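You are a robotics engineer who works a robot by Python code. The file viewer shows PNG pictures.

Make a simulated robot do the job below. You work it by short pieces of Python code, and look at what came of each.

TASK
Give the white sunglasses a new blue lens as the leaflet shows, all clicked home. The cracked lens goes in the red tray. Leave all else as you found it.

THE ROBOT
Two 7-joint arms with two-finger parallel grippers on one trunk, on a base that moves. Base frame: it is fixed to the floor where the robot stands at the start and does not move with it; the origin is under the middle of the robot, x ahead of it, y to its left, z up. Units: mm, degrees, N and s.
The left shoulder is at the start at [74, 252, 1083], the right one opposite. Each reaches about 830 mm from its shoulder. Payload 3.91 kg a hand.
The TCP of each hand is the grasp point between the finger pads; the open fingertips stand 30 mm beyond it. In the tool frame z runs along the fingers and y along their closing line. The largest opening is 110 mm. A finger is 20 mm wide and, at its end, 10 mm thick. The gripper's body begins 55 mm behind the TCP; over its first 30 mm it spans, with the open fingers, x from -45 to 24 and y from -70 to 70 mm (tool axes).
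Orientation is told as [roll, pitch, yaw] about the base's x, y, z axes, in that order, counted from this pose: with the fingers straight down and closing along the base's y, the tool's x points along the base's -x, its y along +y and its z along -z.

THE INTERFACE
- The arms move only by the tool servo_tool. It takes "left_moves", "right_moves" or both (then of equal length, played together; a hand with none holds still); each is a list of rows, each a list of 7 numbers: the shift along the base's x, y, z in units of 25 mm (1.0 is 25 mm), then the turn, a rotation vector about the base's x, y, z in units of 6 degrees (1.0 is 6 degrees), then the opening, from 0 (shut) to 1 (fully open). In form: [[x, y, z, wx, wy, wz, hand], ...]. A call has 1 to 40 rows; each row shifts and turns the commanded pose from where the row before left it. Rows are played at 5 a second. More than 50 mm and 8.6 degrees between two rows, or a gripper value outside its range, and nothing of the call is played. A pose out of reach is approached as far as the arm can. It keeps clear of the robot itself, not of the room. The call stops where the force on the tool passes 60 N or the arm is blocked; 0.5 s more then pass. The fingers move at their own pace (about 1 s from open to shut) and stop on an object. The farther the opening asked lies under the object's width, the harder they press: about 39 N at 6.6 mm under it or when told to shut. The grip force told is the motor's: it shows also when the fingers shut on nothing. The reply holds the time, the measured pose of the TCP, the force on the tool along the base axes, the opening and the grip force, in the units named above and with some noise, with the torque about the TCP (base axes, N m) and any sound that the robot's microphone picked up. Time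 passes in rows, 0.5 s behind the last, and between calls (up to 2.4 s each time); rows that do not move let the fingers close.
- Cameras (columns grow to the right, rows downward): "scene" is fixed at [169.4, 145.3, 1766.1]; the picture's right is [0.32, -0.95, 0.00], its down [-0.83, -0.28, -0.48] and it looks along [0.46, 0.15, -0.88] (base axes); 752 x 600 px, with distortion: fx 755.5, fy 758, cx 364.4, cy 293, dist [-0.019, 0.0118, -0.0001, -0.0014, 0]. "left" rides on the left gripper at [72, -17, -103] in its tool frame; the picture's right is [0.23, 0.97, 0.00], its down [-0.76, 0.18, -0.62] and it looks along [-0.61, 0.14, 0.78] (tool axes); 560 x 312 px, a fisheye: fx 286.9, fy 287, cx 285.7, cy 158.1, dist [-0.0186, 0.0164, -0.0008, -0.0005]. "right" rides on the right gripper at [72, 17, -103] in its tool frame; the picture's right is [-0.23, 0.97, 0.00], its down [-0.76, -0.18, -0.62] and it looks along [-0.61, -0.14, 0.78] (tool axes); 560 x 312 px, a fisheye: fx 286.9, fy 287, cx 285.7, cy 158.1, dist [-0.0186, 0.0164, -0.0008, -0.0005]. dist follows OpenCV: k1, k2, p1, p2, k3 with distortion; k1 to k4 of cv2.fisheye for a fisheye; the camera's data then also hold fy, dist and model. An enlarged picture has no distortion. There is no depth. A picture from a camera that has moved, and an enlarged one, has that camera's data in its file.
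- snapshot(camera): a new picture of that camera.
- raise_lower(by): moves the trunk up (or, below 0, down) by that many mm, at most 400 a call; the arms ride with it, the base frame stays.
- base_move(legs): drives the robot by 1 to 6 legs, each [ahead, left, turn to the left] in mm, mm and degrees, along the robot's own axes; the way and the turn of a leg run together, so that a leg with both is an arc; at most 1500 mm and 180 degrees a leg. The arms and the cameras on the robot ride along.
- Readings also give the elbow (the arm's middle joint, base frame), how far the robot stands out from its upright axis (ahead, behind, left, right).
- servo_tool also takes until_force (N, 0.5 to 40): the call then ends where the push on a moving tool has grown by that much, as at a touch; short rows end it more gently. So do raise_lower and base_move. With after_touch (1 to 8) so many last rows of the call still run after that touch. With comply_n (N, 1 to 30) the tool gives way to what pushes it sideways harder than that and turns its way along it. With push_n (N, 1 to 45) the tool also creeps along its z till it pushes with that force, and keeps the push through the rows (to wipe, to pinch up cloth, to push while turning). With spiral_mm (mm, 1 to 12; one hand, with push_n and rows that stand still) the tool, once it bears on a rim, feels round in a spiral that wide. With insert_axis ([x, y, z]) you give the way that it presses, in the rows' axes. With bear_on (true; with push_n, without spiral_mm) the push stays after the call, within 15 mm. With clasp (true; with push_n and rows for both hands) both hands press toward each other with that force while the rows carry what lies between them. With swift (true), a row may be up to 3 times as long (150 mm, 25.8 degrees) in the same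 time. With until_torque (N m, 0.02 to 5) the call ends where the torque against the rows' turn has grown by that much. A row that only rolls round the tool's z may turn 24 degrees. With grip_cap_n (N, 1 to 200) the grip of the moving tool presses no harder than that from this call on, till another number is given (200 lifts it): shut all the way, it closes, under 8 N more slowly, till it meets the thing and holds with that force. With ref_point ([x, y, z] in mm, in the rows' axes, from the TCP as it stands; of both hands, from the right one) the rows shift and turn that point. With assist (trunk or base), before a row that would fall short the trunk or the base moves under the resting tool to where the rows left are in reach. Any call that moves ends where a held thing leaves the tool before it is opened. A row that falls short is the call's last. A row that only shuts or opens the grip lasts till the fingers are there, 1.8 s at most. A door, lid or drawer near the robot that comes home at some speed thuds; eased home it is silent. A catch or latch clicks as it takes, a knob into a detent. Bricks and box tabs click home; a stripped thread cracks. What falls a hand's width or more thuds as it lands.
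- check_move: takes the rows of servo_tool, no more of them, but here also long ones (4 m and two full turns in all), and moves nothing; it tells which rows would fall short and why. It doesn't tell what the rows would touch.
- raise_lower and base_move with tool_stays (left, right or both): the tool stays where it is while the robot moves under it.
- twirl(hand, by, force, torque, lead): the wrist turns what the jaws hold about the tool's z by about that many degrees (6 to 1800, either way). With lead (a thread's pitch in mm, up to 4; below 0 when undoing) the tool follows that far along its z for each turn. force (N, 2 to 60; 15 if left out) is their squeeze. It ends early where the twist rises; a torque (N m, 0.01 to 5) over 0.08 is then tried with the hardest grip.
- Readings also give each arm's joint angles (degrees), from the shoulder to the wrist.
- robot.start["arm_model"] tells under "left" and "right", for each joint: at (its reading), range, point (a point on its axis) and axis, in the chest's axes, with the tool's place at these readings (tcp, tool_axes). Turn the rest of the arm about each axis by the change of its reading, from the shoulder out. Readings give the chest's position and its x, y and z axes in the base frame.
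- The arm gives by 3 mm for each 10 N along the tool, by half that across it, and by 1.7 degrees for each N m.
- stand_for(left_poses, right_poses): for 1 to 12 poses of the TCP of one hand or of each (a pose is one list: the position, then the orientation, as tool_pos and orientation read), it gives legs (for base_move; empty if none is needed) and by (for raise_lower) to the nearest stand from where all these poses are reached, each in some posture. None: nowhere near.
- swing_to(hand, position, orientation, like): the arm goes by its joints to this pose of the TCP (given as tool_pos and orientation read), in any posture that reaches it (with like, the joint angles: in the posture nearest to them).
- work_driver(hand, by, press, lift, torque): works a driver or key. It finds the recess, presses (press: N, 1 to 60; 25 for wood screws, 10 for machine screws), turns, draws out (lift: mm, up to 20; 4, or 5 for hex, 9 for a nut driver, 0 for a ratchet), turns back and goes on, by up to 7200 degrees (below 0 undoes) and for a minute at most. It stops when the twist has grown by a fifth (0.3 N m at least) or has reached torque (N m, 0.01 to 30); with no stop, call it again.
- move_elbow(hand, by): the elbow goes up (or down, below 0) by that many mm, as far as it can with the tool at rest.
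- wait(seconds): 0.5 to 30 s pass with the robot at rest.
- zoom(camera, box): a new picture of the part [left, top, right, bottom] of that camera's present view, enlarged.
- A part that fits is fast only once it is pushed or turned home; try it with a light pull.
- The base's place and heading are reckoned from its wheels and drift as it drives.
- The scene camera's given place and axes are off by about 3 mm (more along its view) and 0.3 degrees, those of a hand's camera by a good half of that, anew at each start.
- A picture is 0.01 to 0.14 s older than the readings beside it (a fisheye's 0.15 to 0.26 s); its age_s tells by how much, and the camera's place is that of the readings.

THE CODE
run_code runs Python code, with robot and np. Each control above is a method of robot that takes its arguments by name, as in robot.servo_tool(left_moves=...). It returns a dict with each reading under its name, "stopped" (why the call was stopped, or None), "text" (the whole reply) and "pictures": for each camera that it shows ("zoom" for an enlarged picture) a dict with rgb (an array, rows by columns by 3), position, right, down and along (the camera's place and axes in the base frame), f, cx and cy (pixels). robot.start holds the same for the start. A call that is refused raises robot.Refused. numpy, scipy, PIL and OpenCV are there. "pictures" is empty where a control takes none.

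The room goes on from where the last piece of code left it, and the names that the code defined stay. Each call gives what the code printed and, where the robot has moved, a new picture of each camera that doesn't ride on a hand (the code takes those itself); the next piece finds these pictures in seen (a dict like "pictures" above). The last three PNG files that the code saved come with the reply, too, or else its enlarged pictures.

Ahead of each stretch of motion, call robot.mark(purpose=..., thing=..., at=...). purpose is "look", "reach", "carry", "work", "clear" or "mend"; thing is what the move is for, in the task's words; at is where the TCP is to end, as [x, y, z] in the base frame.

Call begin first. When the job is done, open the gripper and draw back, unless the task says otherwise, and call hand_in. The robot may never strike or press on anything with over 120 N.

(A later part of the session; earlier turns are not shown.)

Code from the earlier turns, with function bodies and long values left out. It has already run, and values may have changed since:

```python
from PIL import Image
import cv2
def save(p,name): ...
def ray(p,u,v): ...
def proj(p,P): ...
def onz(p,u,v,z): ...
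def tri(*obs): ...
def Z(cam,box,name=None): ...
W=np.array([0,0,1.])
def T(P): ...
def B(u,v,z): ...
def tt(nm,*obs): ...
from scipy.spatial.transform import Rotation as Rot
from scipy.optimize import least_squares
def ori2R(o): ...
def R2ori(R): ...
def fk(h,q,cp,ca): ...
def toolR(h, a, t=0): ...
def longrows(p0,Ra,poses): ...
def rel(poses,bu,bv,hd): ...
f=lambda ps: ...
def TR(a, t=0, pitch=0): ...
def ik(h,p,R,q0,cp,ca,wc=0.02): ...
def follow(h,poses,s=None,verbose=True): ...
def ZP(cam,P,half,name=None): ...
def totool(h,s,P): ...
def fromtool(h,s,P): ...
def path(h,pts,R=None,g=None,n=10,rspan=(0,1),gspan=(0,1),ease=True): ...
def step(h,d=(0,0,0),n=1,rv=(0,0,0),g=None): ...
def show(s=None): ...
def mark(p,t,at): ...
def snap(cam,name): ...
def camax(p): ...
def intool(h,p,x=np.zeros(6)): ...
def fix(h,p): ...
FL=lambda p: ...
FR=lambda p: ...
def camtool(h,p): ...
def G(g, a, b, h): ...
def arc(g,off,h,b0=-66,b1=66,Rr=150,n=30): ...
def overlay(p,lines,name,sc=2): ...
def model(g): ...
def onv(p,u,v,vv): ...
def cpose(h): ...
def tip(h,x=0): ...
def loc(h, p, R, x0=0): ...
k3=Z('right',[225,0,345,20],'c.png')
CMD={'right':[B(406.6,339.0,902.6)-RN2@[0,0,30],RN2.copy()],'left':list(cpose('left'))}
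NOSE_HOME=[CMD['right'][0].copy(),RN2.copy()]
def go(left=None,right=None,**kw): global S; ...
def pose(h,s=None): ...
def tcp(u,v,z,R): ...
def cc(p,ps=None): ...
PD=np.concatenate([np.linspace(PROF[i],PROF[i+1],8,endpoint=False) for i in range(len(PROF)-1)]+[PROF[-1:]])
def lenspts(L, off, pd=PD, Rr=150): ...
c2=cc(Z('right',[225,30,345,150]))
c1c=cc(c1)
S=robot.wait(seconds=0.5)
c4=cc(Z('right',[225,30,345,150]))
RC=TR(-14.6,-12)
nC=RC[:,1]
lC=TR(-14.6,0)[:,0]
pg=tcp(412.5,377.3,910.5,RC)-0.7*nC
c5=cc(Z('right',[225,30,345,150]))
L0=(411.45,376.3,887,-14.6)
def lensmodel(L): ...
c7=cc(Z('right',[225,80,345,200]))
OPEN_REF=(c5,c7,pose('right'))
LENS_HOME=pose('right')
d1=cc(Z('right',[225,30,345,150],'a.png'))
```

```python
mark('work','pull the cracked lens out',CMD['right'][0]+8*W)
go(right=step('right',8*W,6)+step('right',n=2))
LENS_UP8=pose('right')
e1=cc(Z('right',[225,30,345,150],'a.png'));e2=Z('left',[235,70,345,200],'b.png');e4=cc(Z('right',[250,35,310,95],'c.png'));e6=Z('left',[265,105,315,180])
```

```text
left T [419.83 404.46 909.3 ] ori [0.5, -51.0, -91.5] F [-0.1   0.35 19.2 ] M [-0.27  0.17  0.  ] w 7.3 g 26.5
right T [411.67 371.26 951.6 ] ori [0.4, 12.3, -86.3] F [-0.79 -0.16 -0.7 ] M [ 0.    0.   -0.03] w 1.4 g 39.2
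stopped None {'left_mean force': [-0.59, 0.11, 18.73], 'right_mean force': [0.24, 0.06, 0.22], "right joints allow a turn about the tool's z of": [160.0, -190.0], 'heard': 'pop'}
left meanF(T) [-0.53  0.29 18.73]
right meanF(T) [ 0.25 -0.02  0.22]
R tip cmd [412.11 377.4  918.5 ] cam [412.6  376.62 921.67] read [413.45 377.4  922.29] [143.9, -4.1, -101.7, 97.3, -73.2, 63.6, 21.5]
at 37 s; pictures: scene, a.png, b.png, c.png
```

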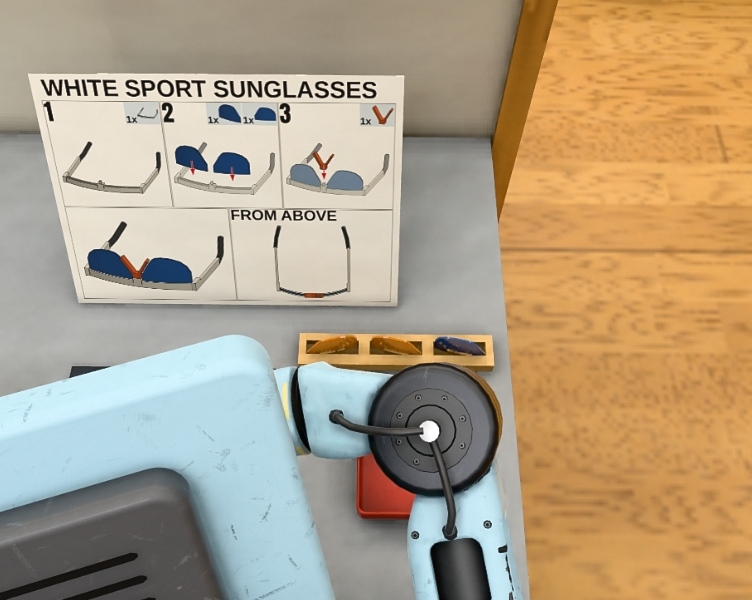

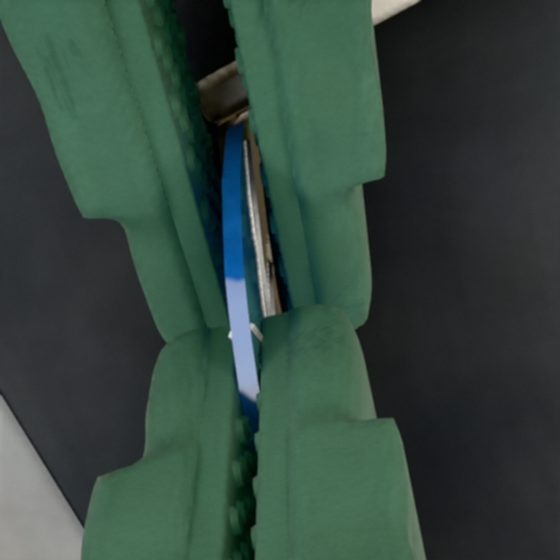

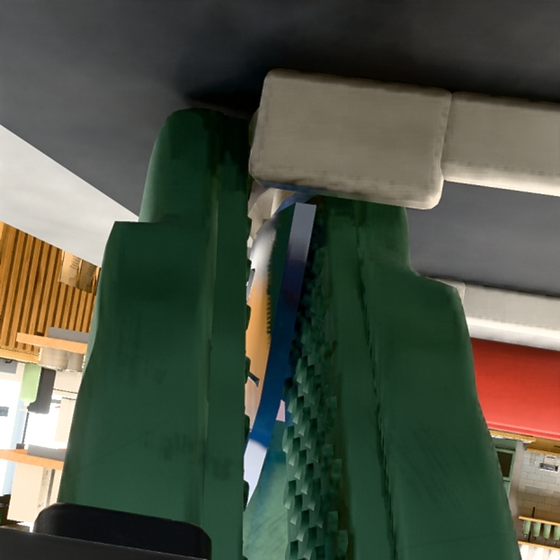

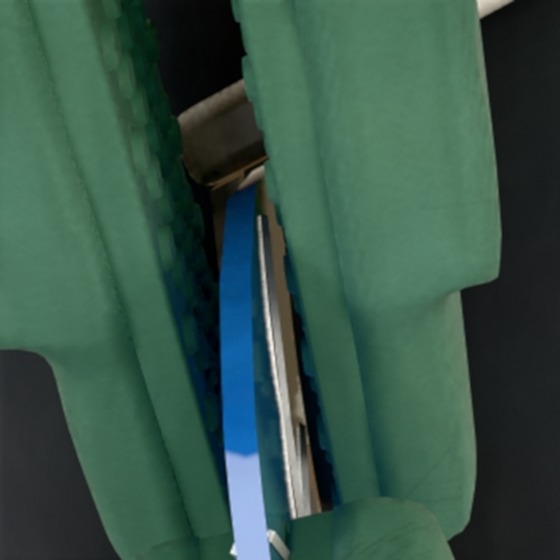

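```python
ptray=tcp(450,30,910,RC)
mark('carry','cracked lens',ptray)
p0=CMD['right'][0]
rows=path('right',[p0+12*W-0.7*nC,p0+38*W-0.7*nC-3*lC,tcp(410,345,978,RC),tcp(440,90,975,RC),tcp(450,30,945,RC),ptray],n=24)
print(robot.check_move(right_moves=rows)['text'])
go(right=rows+step('right',n=2))
pr=snap('right','a.png');g1=Z('left',[235,70,345,200],'b.png')
```

```text
every row is in reach
left T [419.86 404.56 909.3 ] ori [0.5, -51.0, -91.5] F [ 0.35  0.1  18.4 ] M [-0.29  0.18 -0.02] w 7.3 g 26.7
right T [446.41  23.19 941.1 ] ori [0.4, 12.3, -86.3] F [ 0.89 -0.82  0.1 ] M [0.03 0.01 0.01] w 1.4 g 39.3
stopped None {'left_mean force': [-0.45, 0.34, 19.48], 'right_mean force': [0.45, -0.11, -0.3], "right joints allow a turn about the tool's z of": [190.0, -160.0]}
left meanF(T) [-0.32  0.46 19.48]
right meanF(T) [ 0.39 -0.24 -0.3 ]
R tip cmd [450.  30. 910.] cam [449.67  27.73 911.29] read [448.2   29.33 911.79] [143.2, 56.9, -107.6, 125.8, -77.7, 72.1, -10.3]
at 42 s; pictures: scene, a.png, b.png
```

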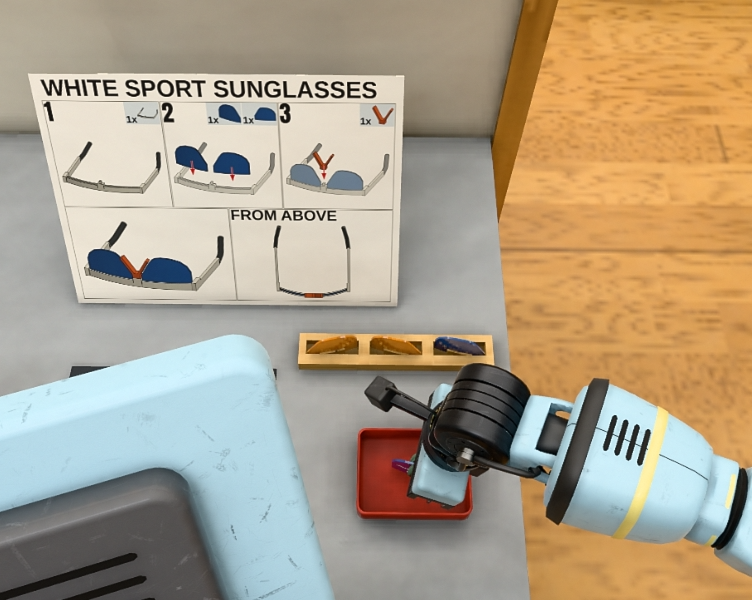

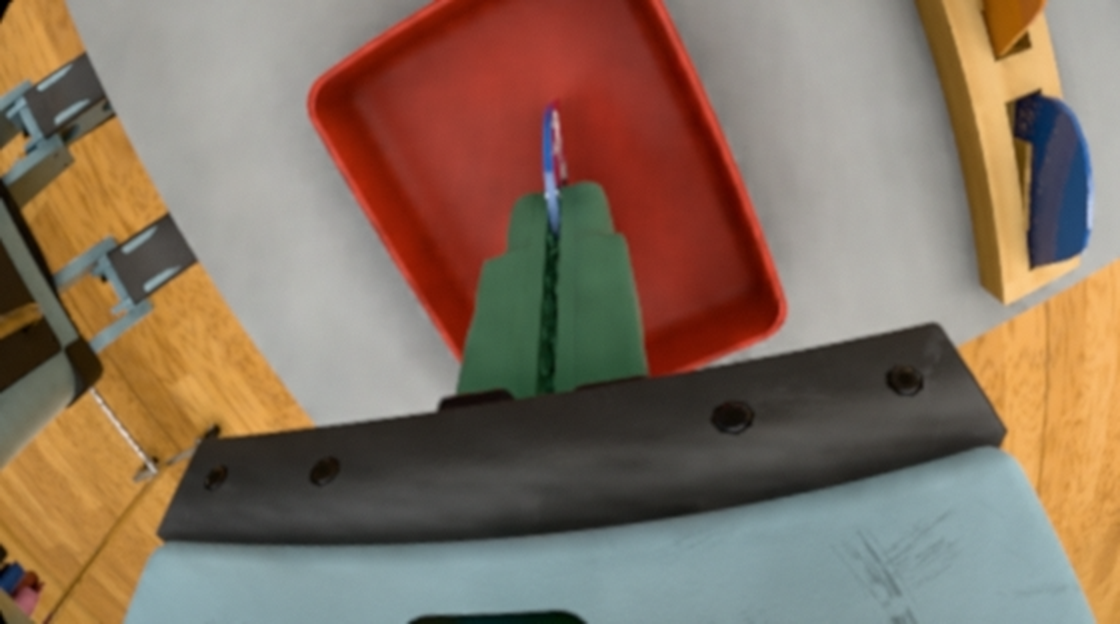

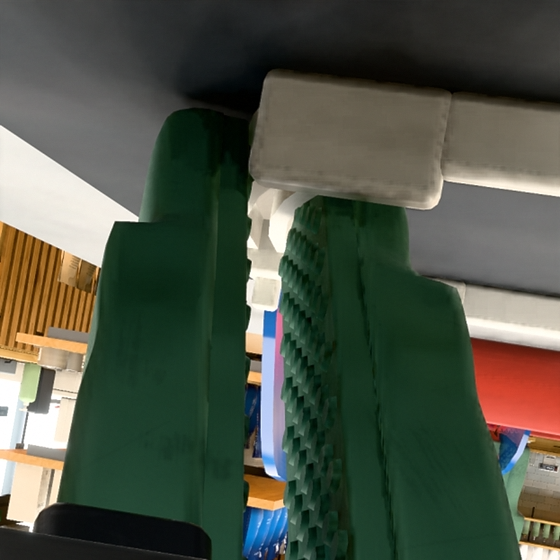

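```python
h1=cc(Z('right',[490,40,560,140],'a.png'));h0=cc(Z('right',[250,35,310,95],'b.png'));h00=cc(Z('right',[225,30,345,150]))
go(right=step('right',-4.5*W,3)+step('right',n=2))
if S['right_mean force'][2]<0.8: go(right=step('right',-1.5*W,1)+step('right',n=2))
h2=Z('scene',[370,430,450,494],'c.png')
```

```text
left T [419.83 404.46 909.3 ] ori [0.5, -51.0, -91.5] F [-0.17  1.11 18.9 ] M [-0.25  0.18  0.  ] w 7.3 g 26.5
right T [447.9   23.54 939.4 ] ori [0.4, 12.3, -86.2] F [-0.15 -0.48  4.7 ] M [-0.01  0.03  0.04] w 1.4 g 39.6
stopped None {'left_mean force': [-0.31, 0.58, 18.27], 'right_mean force': [-0.39, -0.16, 3.62], "right joints allow a turn about the tool's z of": [190.0, -160.0]}
left meanF(T) [-0.12  0.65 18.27]
right meanF(T) [-0.42 -0.03  3.62]
R tip cmd [450.   30.  905.5] cam [450.24  27.79 908.17] read [449.67  29.69 910.09] [142.7, 56.7, -107.7, 125.7, -78.2, 71.8, -10.2]
at 43 s; pictures: scene, a.png, b.png, c.png
```

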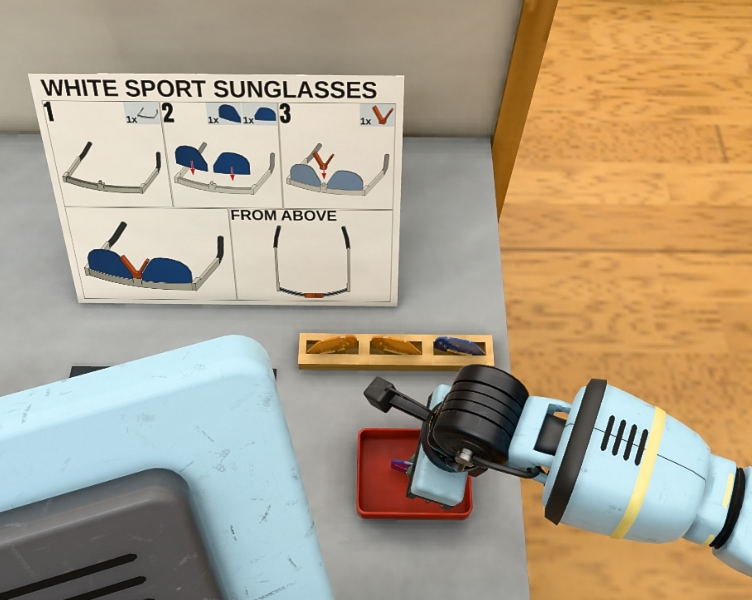

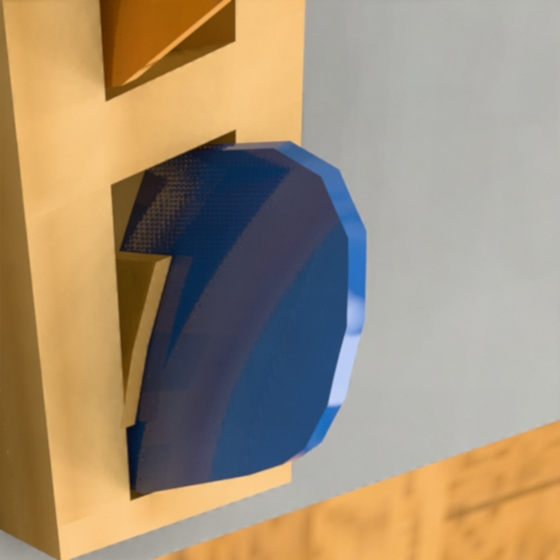

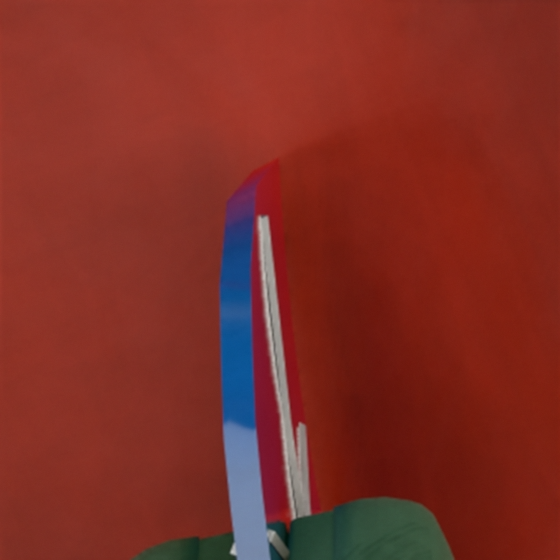

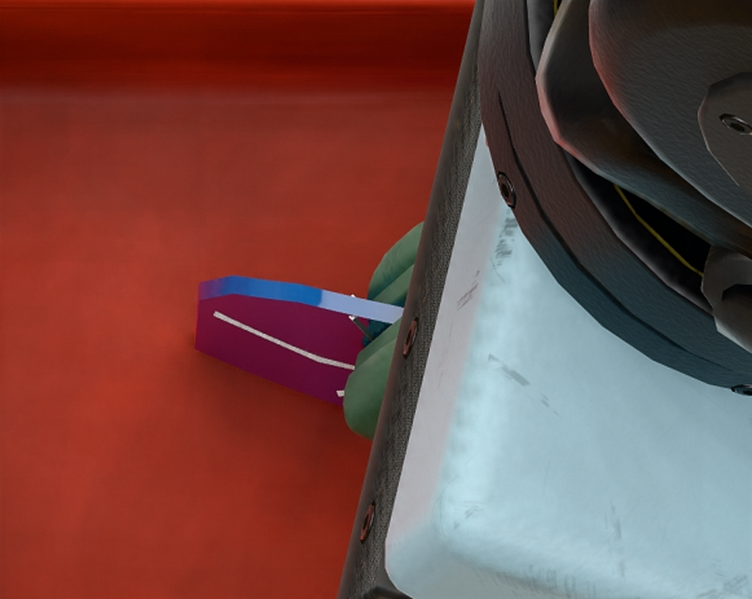

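```python
L1=(609,-30,884,-14.0)
overlay(h1,lensmodel(L1),'a.png')
mark('clear','cracked lens',CMD['right'][0])
go(right=step('right',1.0*W,1,g=0)+step('right',n=1,g=12/110)+step('right',n=2,g=21/110))
ph2=tcp(609.5,-29,940,RC)
mark('reach','new blue lens',ph2)
rows=path('right',[tcp(450,30,938,RC),tcp(480,20,956,RC),tcp(590,-22,953,RC),ph2],n=14)
go(right=rows+step('right',n=2))
i1=cc(Z('right',[225,30,345,150]));overlay(i1,lensmodel(L1),'b.png');pr=snap('right','c.png')
```

```text
left T [419.83 404.46 909.3 ] ori [0.5, -51.0, -91.5] F [-0.13  0.88 19.5 ] M [-0.26  0.15  0.04] w 7.3 g 25.7
right T [448.24  23.96 939.3 ] ori [0.2, 12.2, -86.3] F [ 0.85  0.67 -0.5 ] M [ 0.01  0.01 -0.01] w 20.4 g 0.1
stopped None {'left_mean force': [-0.86, 0.29, 18.72], 'right_mean force': [0.0, 0.05, 0.25], "right joints allow a turn about the tool's z of": [190.0, -160.0]}
left meanF(T) [-0.73  0.54 18.72]
right meanF(T) [0.02 0.05 0.25]
R tip cmd [450.   30.  906.5] cam [450.42  29.29 908.58] read [449.91  30.08 909.98] [142.6, 56.6, -107.5, 125.6, -78.0, 71.8, -10.3]
left T [419.83 404.46 909.3 ] ori [0.5, -51.0, -91.5] F [-0.1   0.03 19.1 ] M [-0.28  0.17 -0.05] w 7.3 g 25.8
right T [607.01 -36.25 972.1 ] ori [0.2, 12.2, -86.3] F [-0.17  1.11 -0.5 ] M [0. 0. 0.] w 20.4 g 0.0
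stopped None {'left_mean force': [-0.59, 0.1, 19.04], 'right_mean force': [-0.39, 0.21, -0.18], "right joints allow a turn about the tool's z of": [220.0, -130.0]}
left meanF(T) [-0.53  0.28 19.04]
right meanF(T) [-0.31  0.32 -0.18]
R tip cmd [609.5 -29.  940. ] cam [607.79 -29.39 942.58] read [608.67 -30.13 942.78] [139.3, 45.4, -105.2, 85.0, -69.6, 79.5, -39.3]
at 48 s; pictures: scene, a.png, b.png, c.png
```

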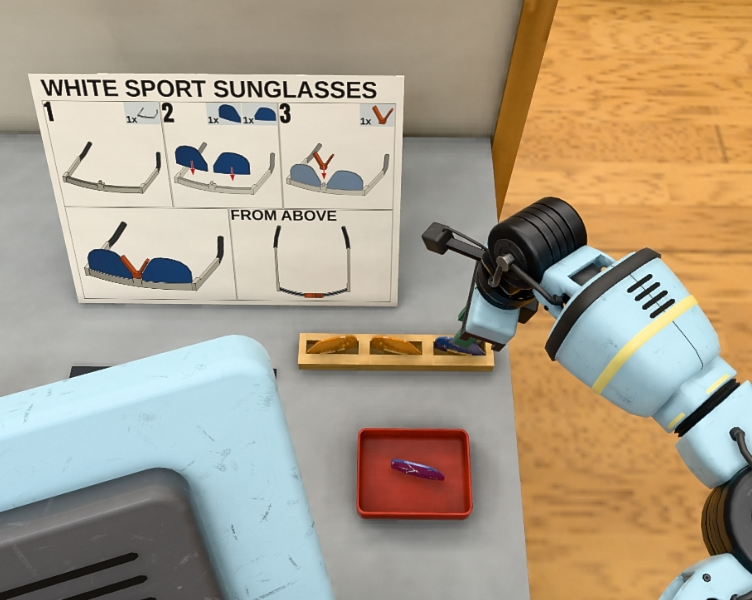

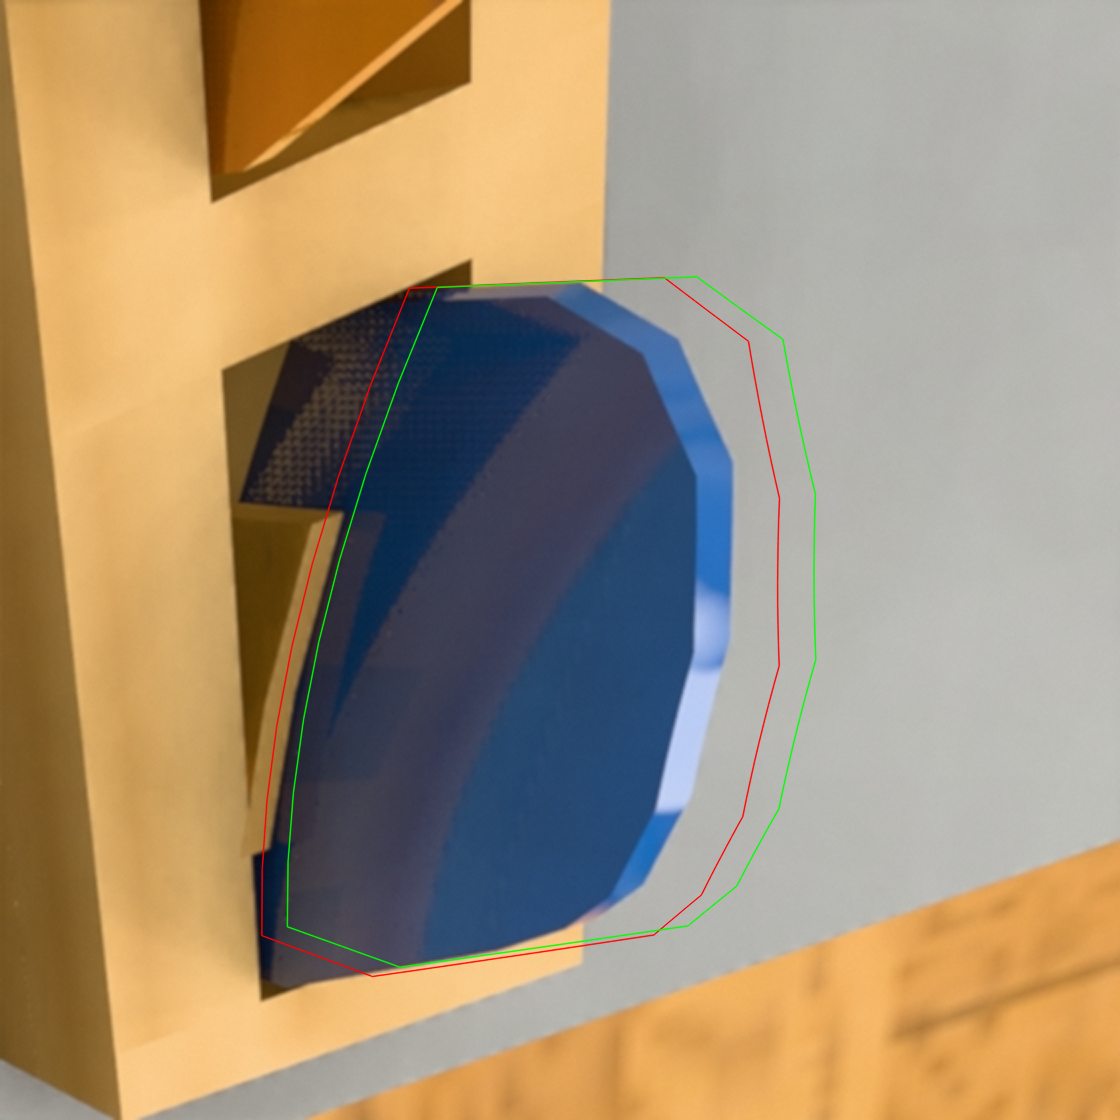

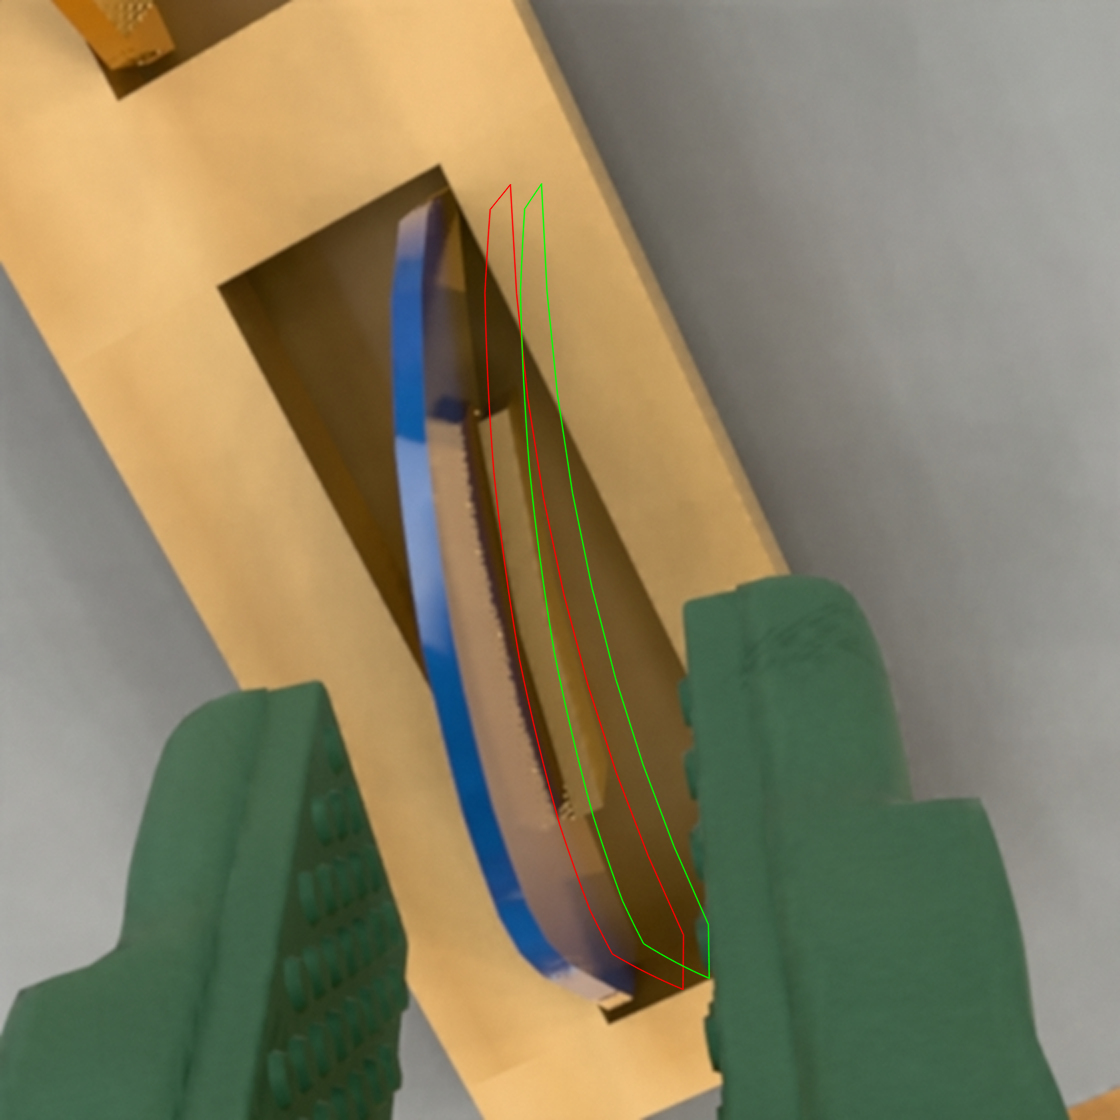

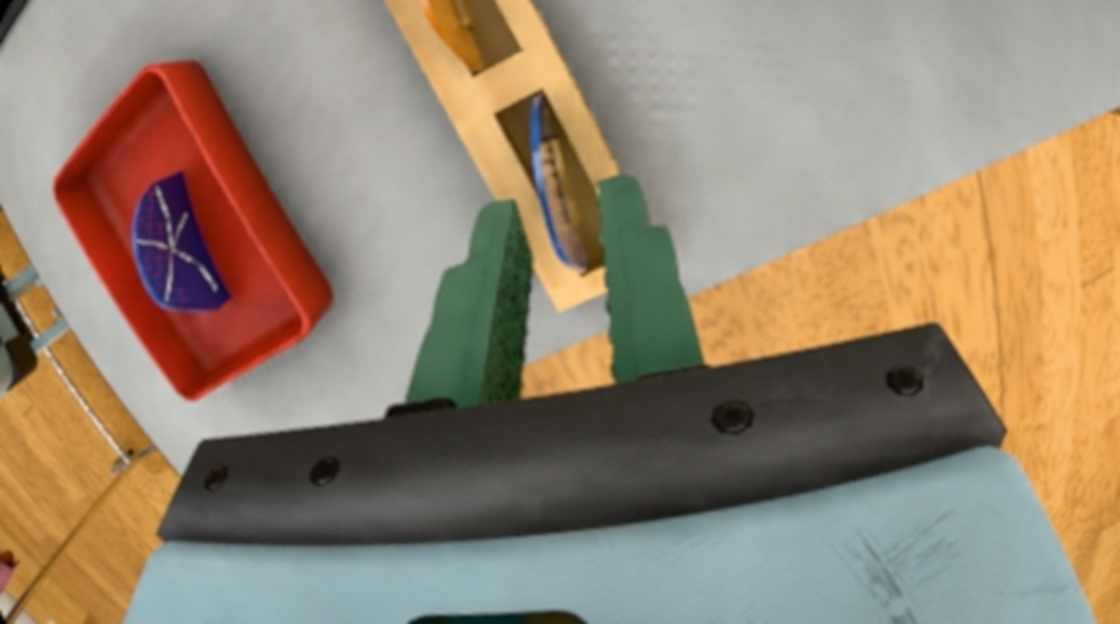

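```python
def segdist(pts,poly):
    a=poly[:-1][None];b=poly[1:][None];p=np.array(pts,float)[:,None]
    d=b-a;t=np.clip(((p-a)*d).sum(2)/np.maximum((d*d).sum(2),1e-9),0,1)
    return np.linalg.norm(a+t[...,None]*d-p,axis=2).min(1)
TOP=PD[8:65]
def fitlens(obs,L):
    def res(x):
        e=[]
        for p,off,pts,w in obs:
            e.append(w*segdist((np.array(pts)+.5)/2-.5,proj(p,lenspts(x,off,TOP))))
        return np.concatenate(e)
    s=least_squares(res,L);print(s.x,s.fun);return s.x
L1=fitlens([(i1,-1.15,[(398,225),(391,290),(392,380),(396,460),(406,560),(420,655),(447,765),(475,850),(500,920),(520,957),(597,1000)],1),
 (i1,1.15,[(423,260),(421,330),(426,440),(437,560),(449,650),(478,770),(520,895),(628,990)],1),
 (h1,-1.15,[(548,297),(643,354),(696,474),(693,660),(655,812),(610,897)],.3),(h1,1.15,[(582,284),(678,339),(733,462),(730,645),(690,805),(645,884)],.3)],(604,-30,884,-14))
overlay(i1,lensmodel(L1),'a.png')
def rel_to_lens(L,ps):
    t=T(ps[0]+ps[1]@[0,0,30])-np.array(L[:3]);c,s=np.cos(np.radians(L[3])),np.sin(np.radians(L[3]))
    return np.array([t[0]*c+t[1]*s,-t[0]*s+t[1]*c,t[2]])
L0f=fitlens([(c4,-1.15,[(470,235),(465,300),(468,400),(475,475),(490,590),(509,692),(535,795),(558,875),(585,940),(610,980),(655,1007)],1)],L0)
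print(rel_to_lens(L0,LENS_HOME),rel_to_lens(L0f,LENS_HOME))
```

```text
[602.76 -27.93 884.36 -13.82] [1.17 0.8  1.04 0.81 0.38 0.06 0.79 2.2  1.13 0.93 1.47 1.18 0.58 0.56
 1.25 2.12 1.47 0.92 0.79 4.03 0.82 2.86 1.12 0.26 1.37 3.67 0.97 3.58
 1.51 0.16 1.47]
[411.54 376.46 887.61 -14.16] [0.59 0.12 0.78 0.15 0.12 0.34 0.38 0.48 0.26 1.57 1.67]
[ 0.36  1.23 23.5 ] [ 0.33  1.05 22.89]
at 48 s; pictures: a.png
```

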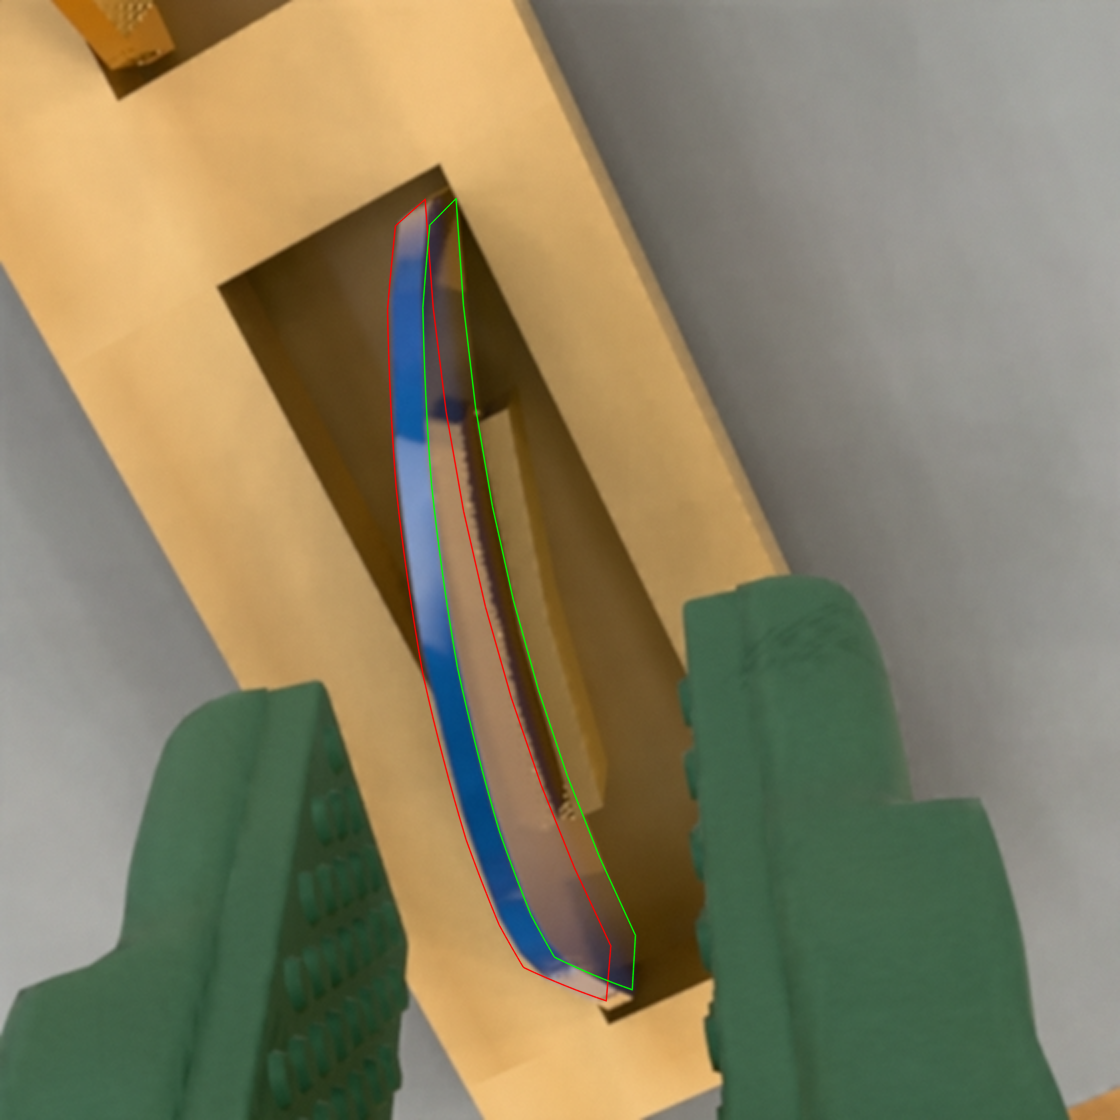

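```python
RC2=TR(-14.3,-12)
pg2=G(L1,0.3,1.05,23.0)-RC2@[0,0,30]
mark('reach','new blue lens',pg2)
p0=CMD['right'][0]
go(right=path('right',[pg2+19*W+0.15*(p0-pg2)*[1,1,0],pg2],RC2,n=8)+step('right',n=2))
j1=cc(Z('right',[225,30,345,150]));j2=cc(Z('right',[225,80,345,200]));j3=cc(Z('right',[250,35,310,95]))
def side(ps,name,grid=0,sc=1):
    ims=[cv2.resize(p['rgb'],None,fx=sc,fy=sc,interpolation=cv2.INTER_CUBIC) for p in ps]
    im=np.concatenate(ims,1).copy()
    Image.fromarray(im).save(name)
side([h0,j3],'a.png');side([c7,j2],'b.png');overlay(j1,lensmodel(L1),'c.png')
```

```text
left T [419.83 404.46 909.3 ] ori [0.5, -51.0, -91.5] F [-0.85 -0.67 19.9 ] M [-0.31  0.17  0.01] w 7.3 g 26.2
right T [600.98 -33.45 938.  ] ori [0.2, 12.2, -86.3] F [-1.42  0.15  0.4 ] M [ 0.    0.   -0.03] w 20.4 g 0.1
stopped None {'left_mean force': [-0.35, 0.16, 19.29], 'right_mean force': [0.34, -0.23, 0.58], "right joints allow a turn about the tool's z of": [220.0, -130.0]}
left meanF(T) [-0.28  0.26 19.29]
right meanF(T) [ 0.25 -0.32  0.58]
R tip cmd [603.3  -26.98 907.36] cam [602.98 -27.78 908.55] read [602.64 -27.33 908.68] [136.4, 46.5, -106.0, 88.0, -72.0, 75.9, -37.9]
at 50 s; pictures: scene, a.png, b.png, c.png
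```

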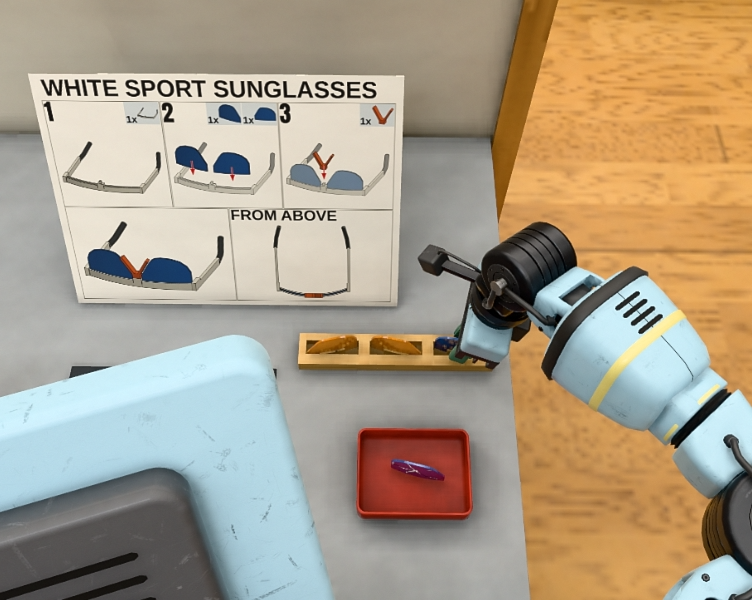

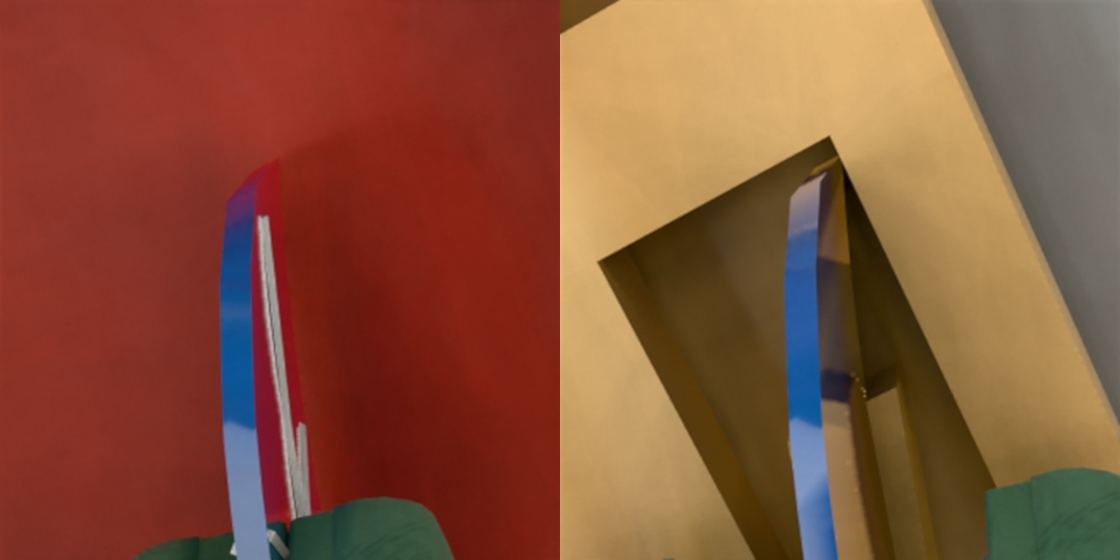

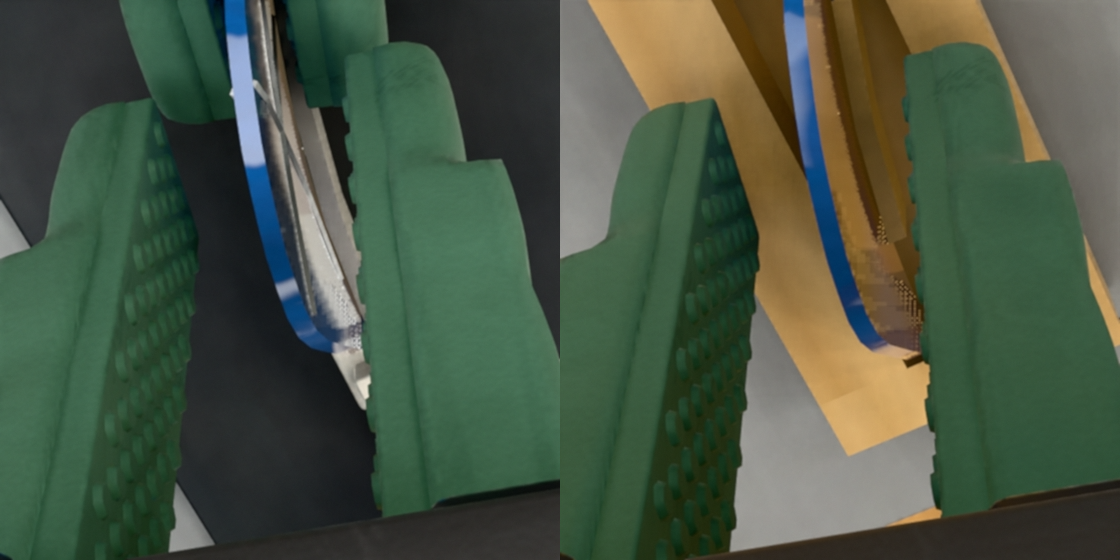

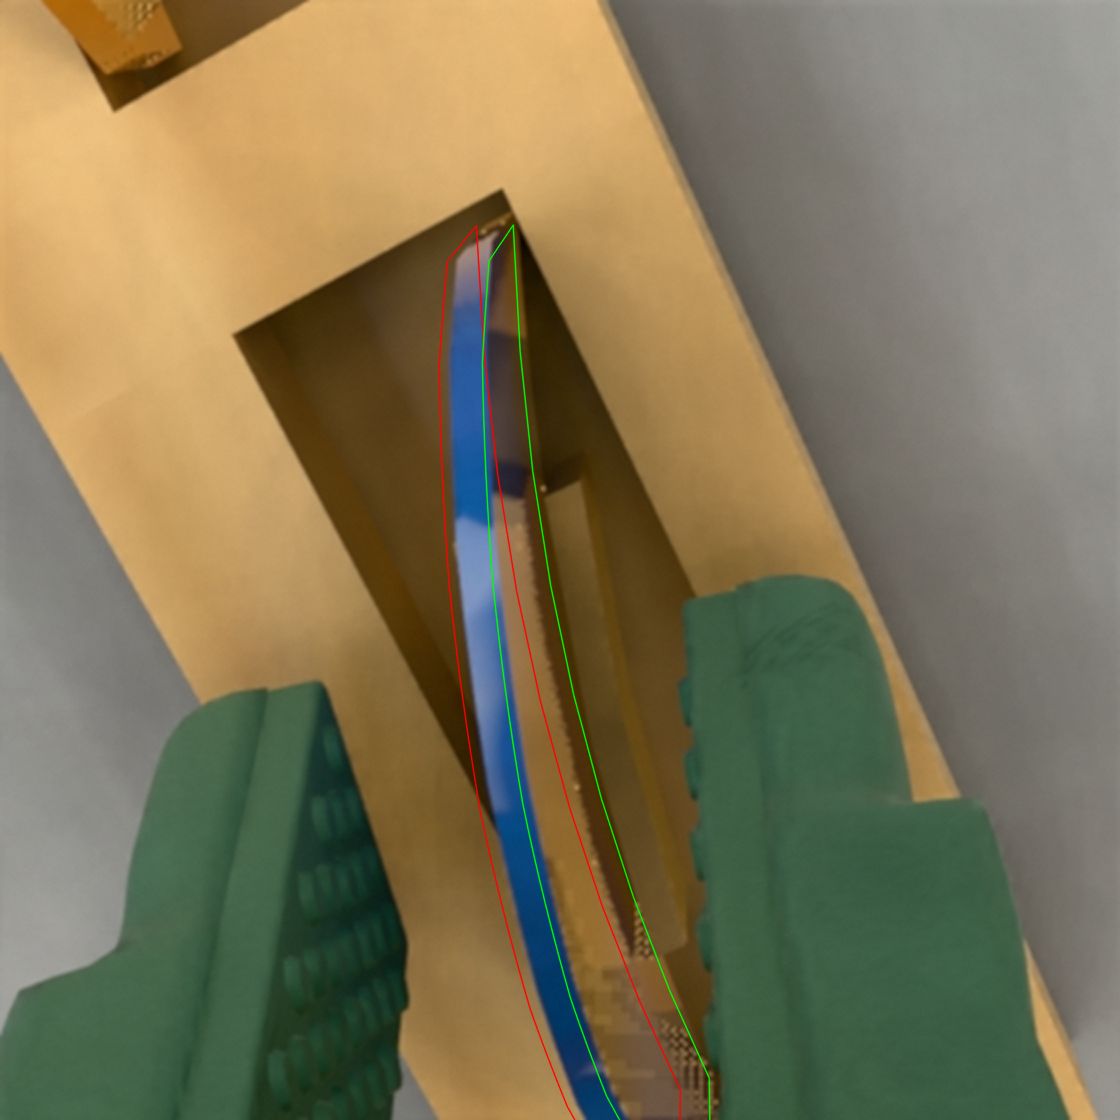

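```python
go(right=step('right',0.25*nC+0.1*lC,1,g=10/110)+step('right',n=6,g=0))
j4=cc(Z('right',[250,35,310,95]));side([h0,j4],'a.png')
```

```text
left T [419.83 404.46 909.3 ] ori [0.5, -51.0, -91.5] F [-0.47 -0.48 18.5 ] M [-0.25  0.17 -0.02] w 7.3 g 26.6
right T [602.  -34.2 938.5] ori [0.4, 12.3, -86.2] F [1.09 1.75 2.4 ] M [ 0.07  0.01 -0.02] w 1.7 g 39.1
stopped None {'left_mean force': [-0.08, 0.08, 19.19], 'right_mean force': [-0.12, 0.62, 1.71], "right joints allow a turn about the tool's z of": [220.0, -130.0]}
left meanF(T) [-0.05  0.1  19.19]
right meanF(T) [0.08 0.63 1.71]
R tip cmd [603.57 -26.95 907.36] cam [603.55 -28.39 909.83] read [603.77 -28.06 909.19] [136.4, 46.5, -105.9, 88.0, -72.0, 75.9, -37.9]
at 52 s; pictures: scene, a.png
```

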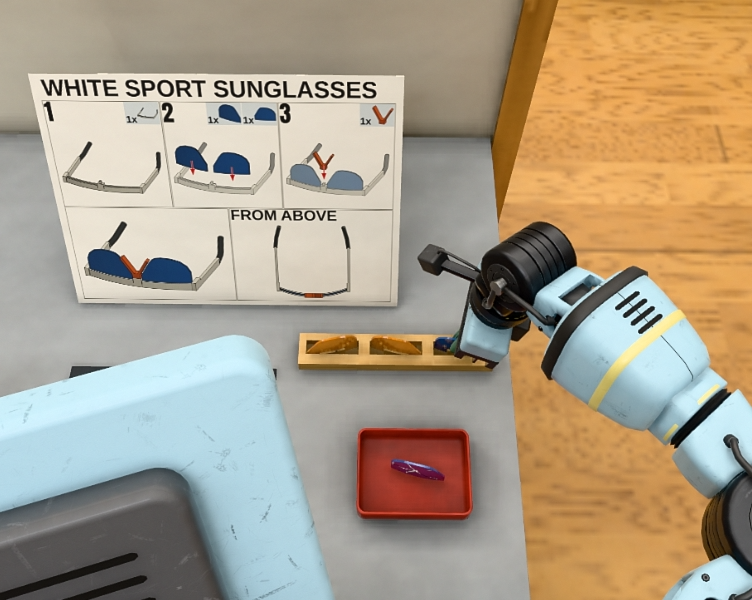

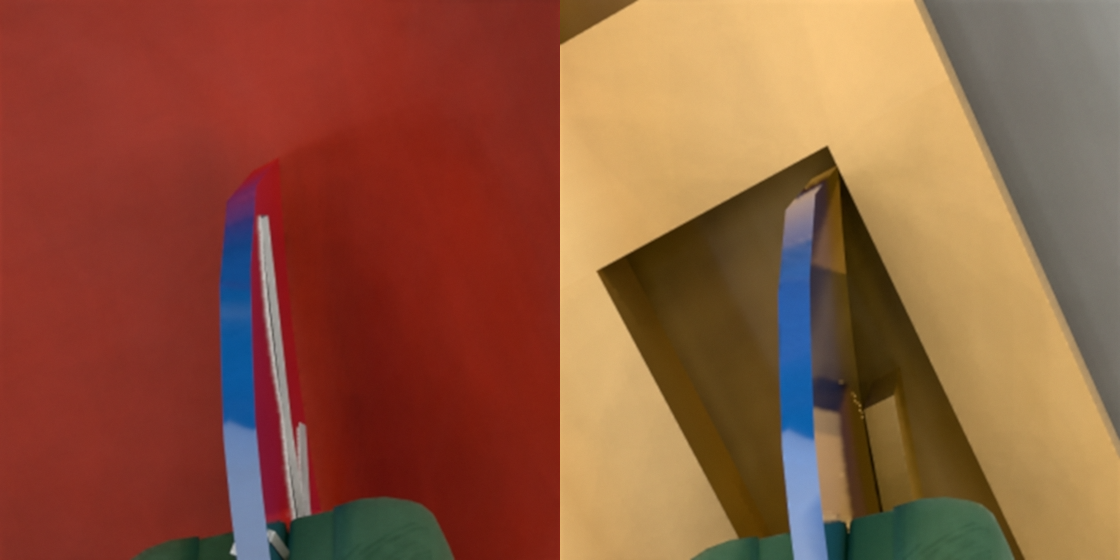

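```python
pH=LENS_HOME[0]+0.45*lC
mark('carry','new blue lens',pH)
p0=CMD['right'][0]
rows=path('right',[p0+28*W,tcp(575,0,975,RC),tcp(425,300,980,RC),pH+58*W-14*lC,pH+44*W],RC,n=26,rspan=(0.2,0.9))
print(robot.check_move(right_moves=rows)['text'])
go(right=rows+step('right',n=2))
o1=cc(Z('right',[225,30,345,150],'a.png'));o2=Z('left',[235,70,345,200],'b.png');o3=cc(Z('right',[250,35,310,95]));side([h0,o3],'c.png')
```

```text
every row is in reach
left T [419.93 404.43 909.2 ] ori [0.5, -51.0, -91.5] F [-0.64  0.94 19.  ] M [-0.33  0.17 -0.02] w 7.3 g 26.4
right T [408.93 370.57 987.  ] ori [0.4, 12.3, -86.2] F [ 0.54  0.04 -1.1 ] M [0.02 0.02 0.01] w 1.7 g 38.6
stopped None {'left_mean force': [0.04, 0.09, 18.98], 'right_mean force': [0.13, 0.09, -0.34], "right joints allow a turn about the tool's z of": [130.0, -190.0]}
left meanF(T) [ 0.07  0.07 18.98]
right meanF(T) [ 0.15  0.05 -0.34]
R tip cmd [412.23 377.84 954.5 ] cam [410.58 377.02 956.65] read [410.7  376.72 957.69] [147.0, -3.3, -98.7, 96.2, -69.3, 66.5, 19.8]
at 58 s; pictures: scene, a.png, b.png, c.png
```

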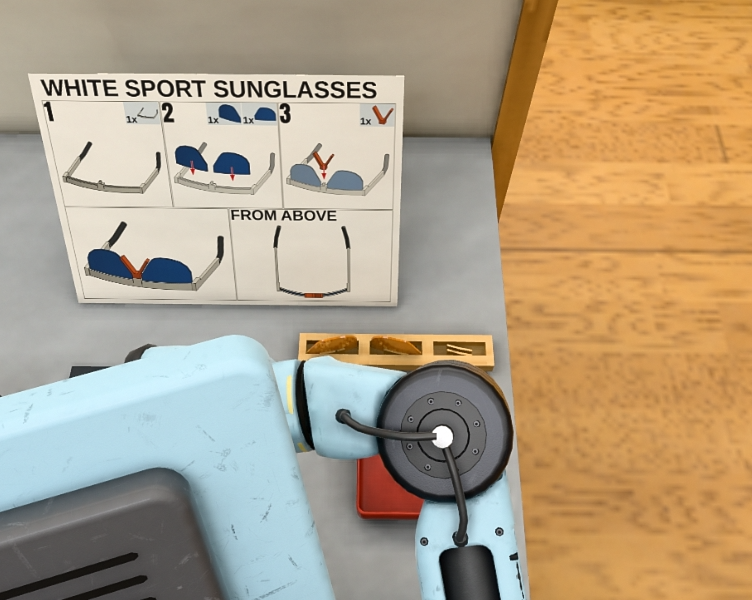

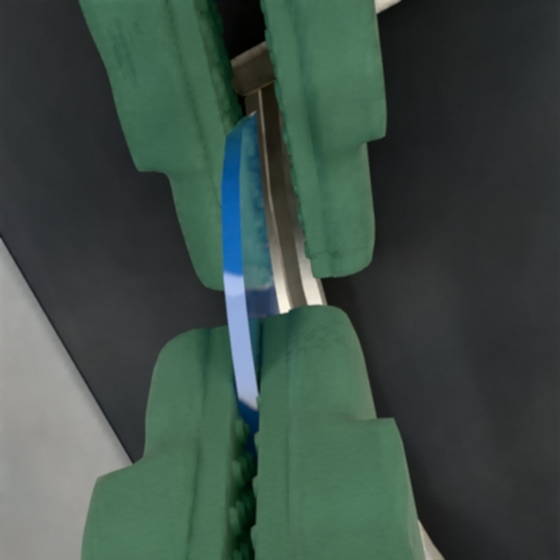

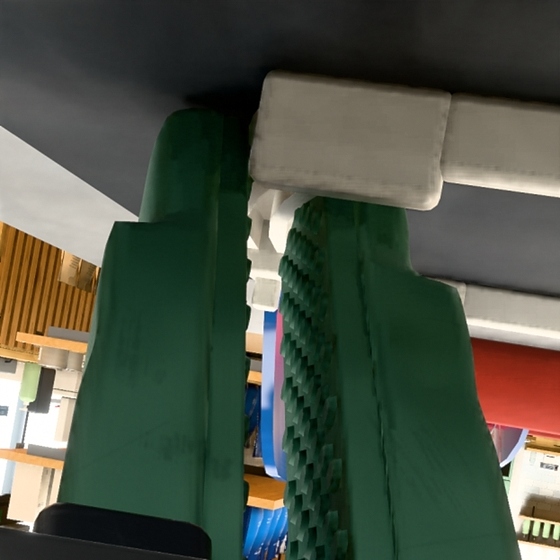

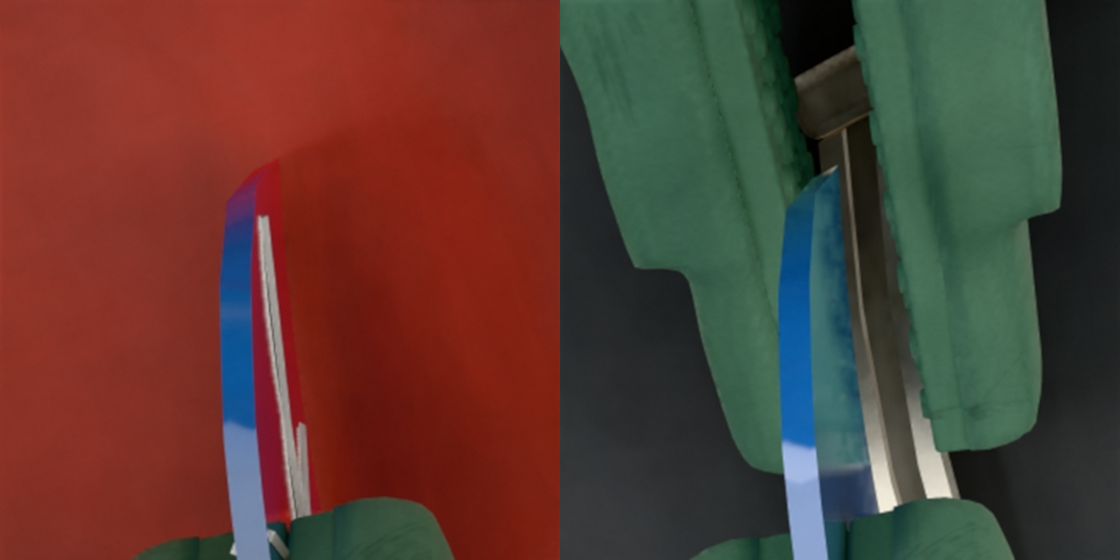

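```python
pLt,RLt=np.array(S['left_tool_pos']),ori2R(S['left_orientation'])
def onplane(p,u,v,P0,nrm):
    o,d=ray(p,u,v);return o+d*((P0-o)@nrm)/(d@nrm)
from scipy.ndimage import map_coordinates,gaussian_filter
def greenness(p):
    a=p['rgb'].astype(float);g=a[...,1]-0.5*(a[...,0]+a[...,2]);return g
def edgepts(ref,rows,sidesel):
    g=gaussian_filter(greenness(ref),1.0);out=[]
    # outer silhouette of the left hand's fingers
    m=(g>16).astype(np.uint8)
    cs,_=cv2.findContours(m,cv2.RETR_LIST,cv2.CHAIN_APPROX_NONE)
    P=np.concatenate([c[:,0] for c in cs if len(c)>100])
    k=(P[:,1]>rows[0])&(P[:,1]<rows[1])&((P[:,0]<sidesel[0])|(P[:,0]>sidesel[1]))&(P[:,0]>3)
    return P[k]
E=edgepts(d1,(40,300),(165,340))
E3=np.array([onplane(d1,u,v,pLt+RLt@[-10,0,0],RLt[:,0]) for u,v in E])
def locate(p,E3,ps=None,name=None):
    ps=ps or CMD['right'];c=ps[0]+ps[1]@[0,0,30]
    x=np.zeros(4)
    def uvs(x): return proj(p,(E3-c-B(*x[:3]))@Rot.from_euler('z',x[3],degrees=True).as_matrix()+c)
    for sg in (10,5,2.5,1.2):
        g=gaussian_filter(np.clip(greenness(p),0,32),sg)
        def res(x):
            uv=uvs(x);return np.r_[map_coordinates(g,[uv[:,1],uv[:,0]],order=1,mode='nearest')-16,x*[1,1,3,3]]
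        s=least_squares(res,x,diff_step=None,loss='soft_l1',f_scale=4);x=s.x
    if name:
        im=p['rgb'].copy()
        for u,v in uvs(x).round().astype(int):
            if 0<=u<560 and 0<=v<560: im[v,u]=(255,0,0)
        Image.fromarray(im).save(name)
    return x,float(np.std(s.fun[:-4]))
print('home',locate(d1,E3,LENS_HOME));print('up8',locate(e1,E3,LENS_UP8));print('open',locate(c5,E3,OPEN_REF[2]));print('now',locate(o1,E3,name='a.png'))
```

```text
home (array([-0.04,  0.  , -0.36,  0.  ]), 1.5460195903098473)
up8 (array([ 0.85,  0.06, -1.01, -0.04]), 1.5274253222662248)
open (array([-0.28,  0.1 , -0.94, -0.12]), 2.6643327382466326)
now (array([-0.48, -0.42, -2.76, -0.06]), 2.3034572648556577)
at 58 s; pictures: a.png
```

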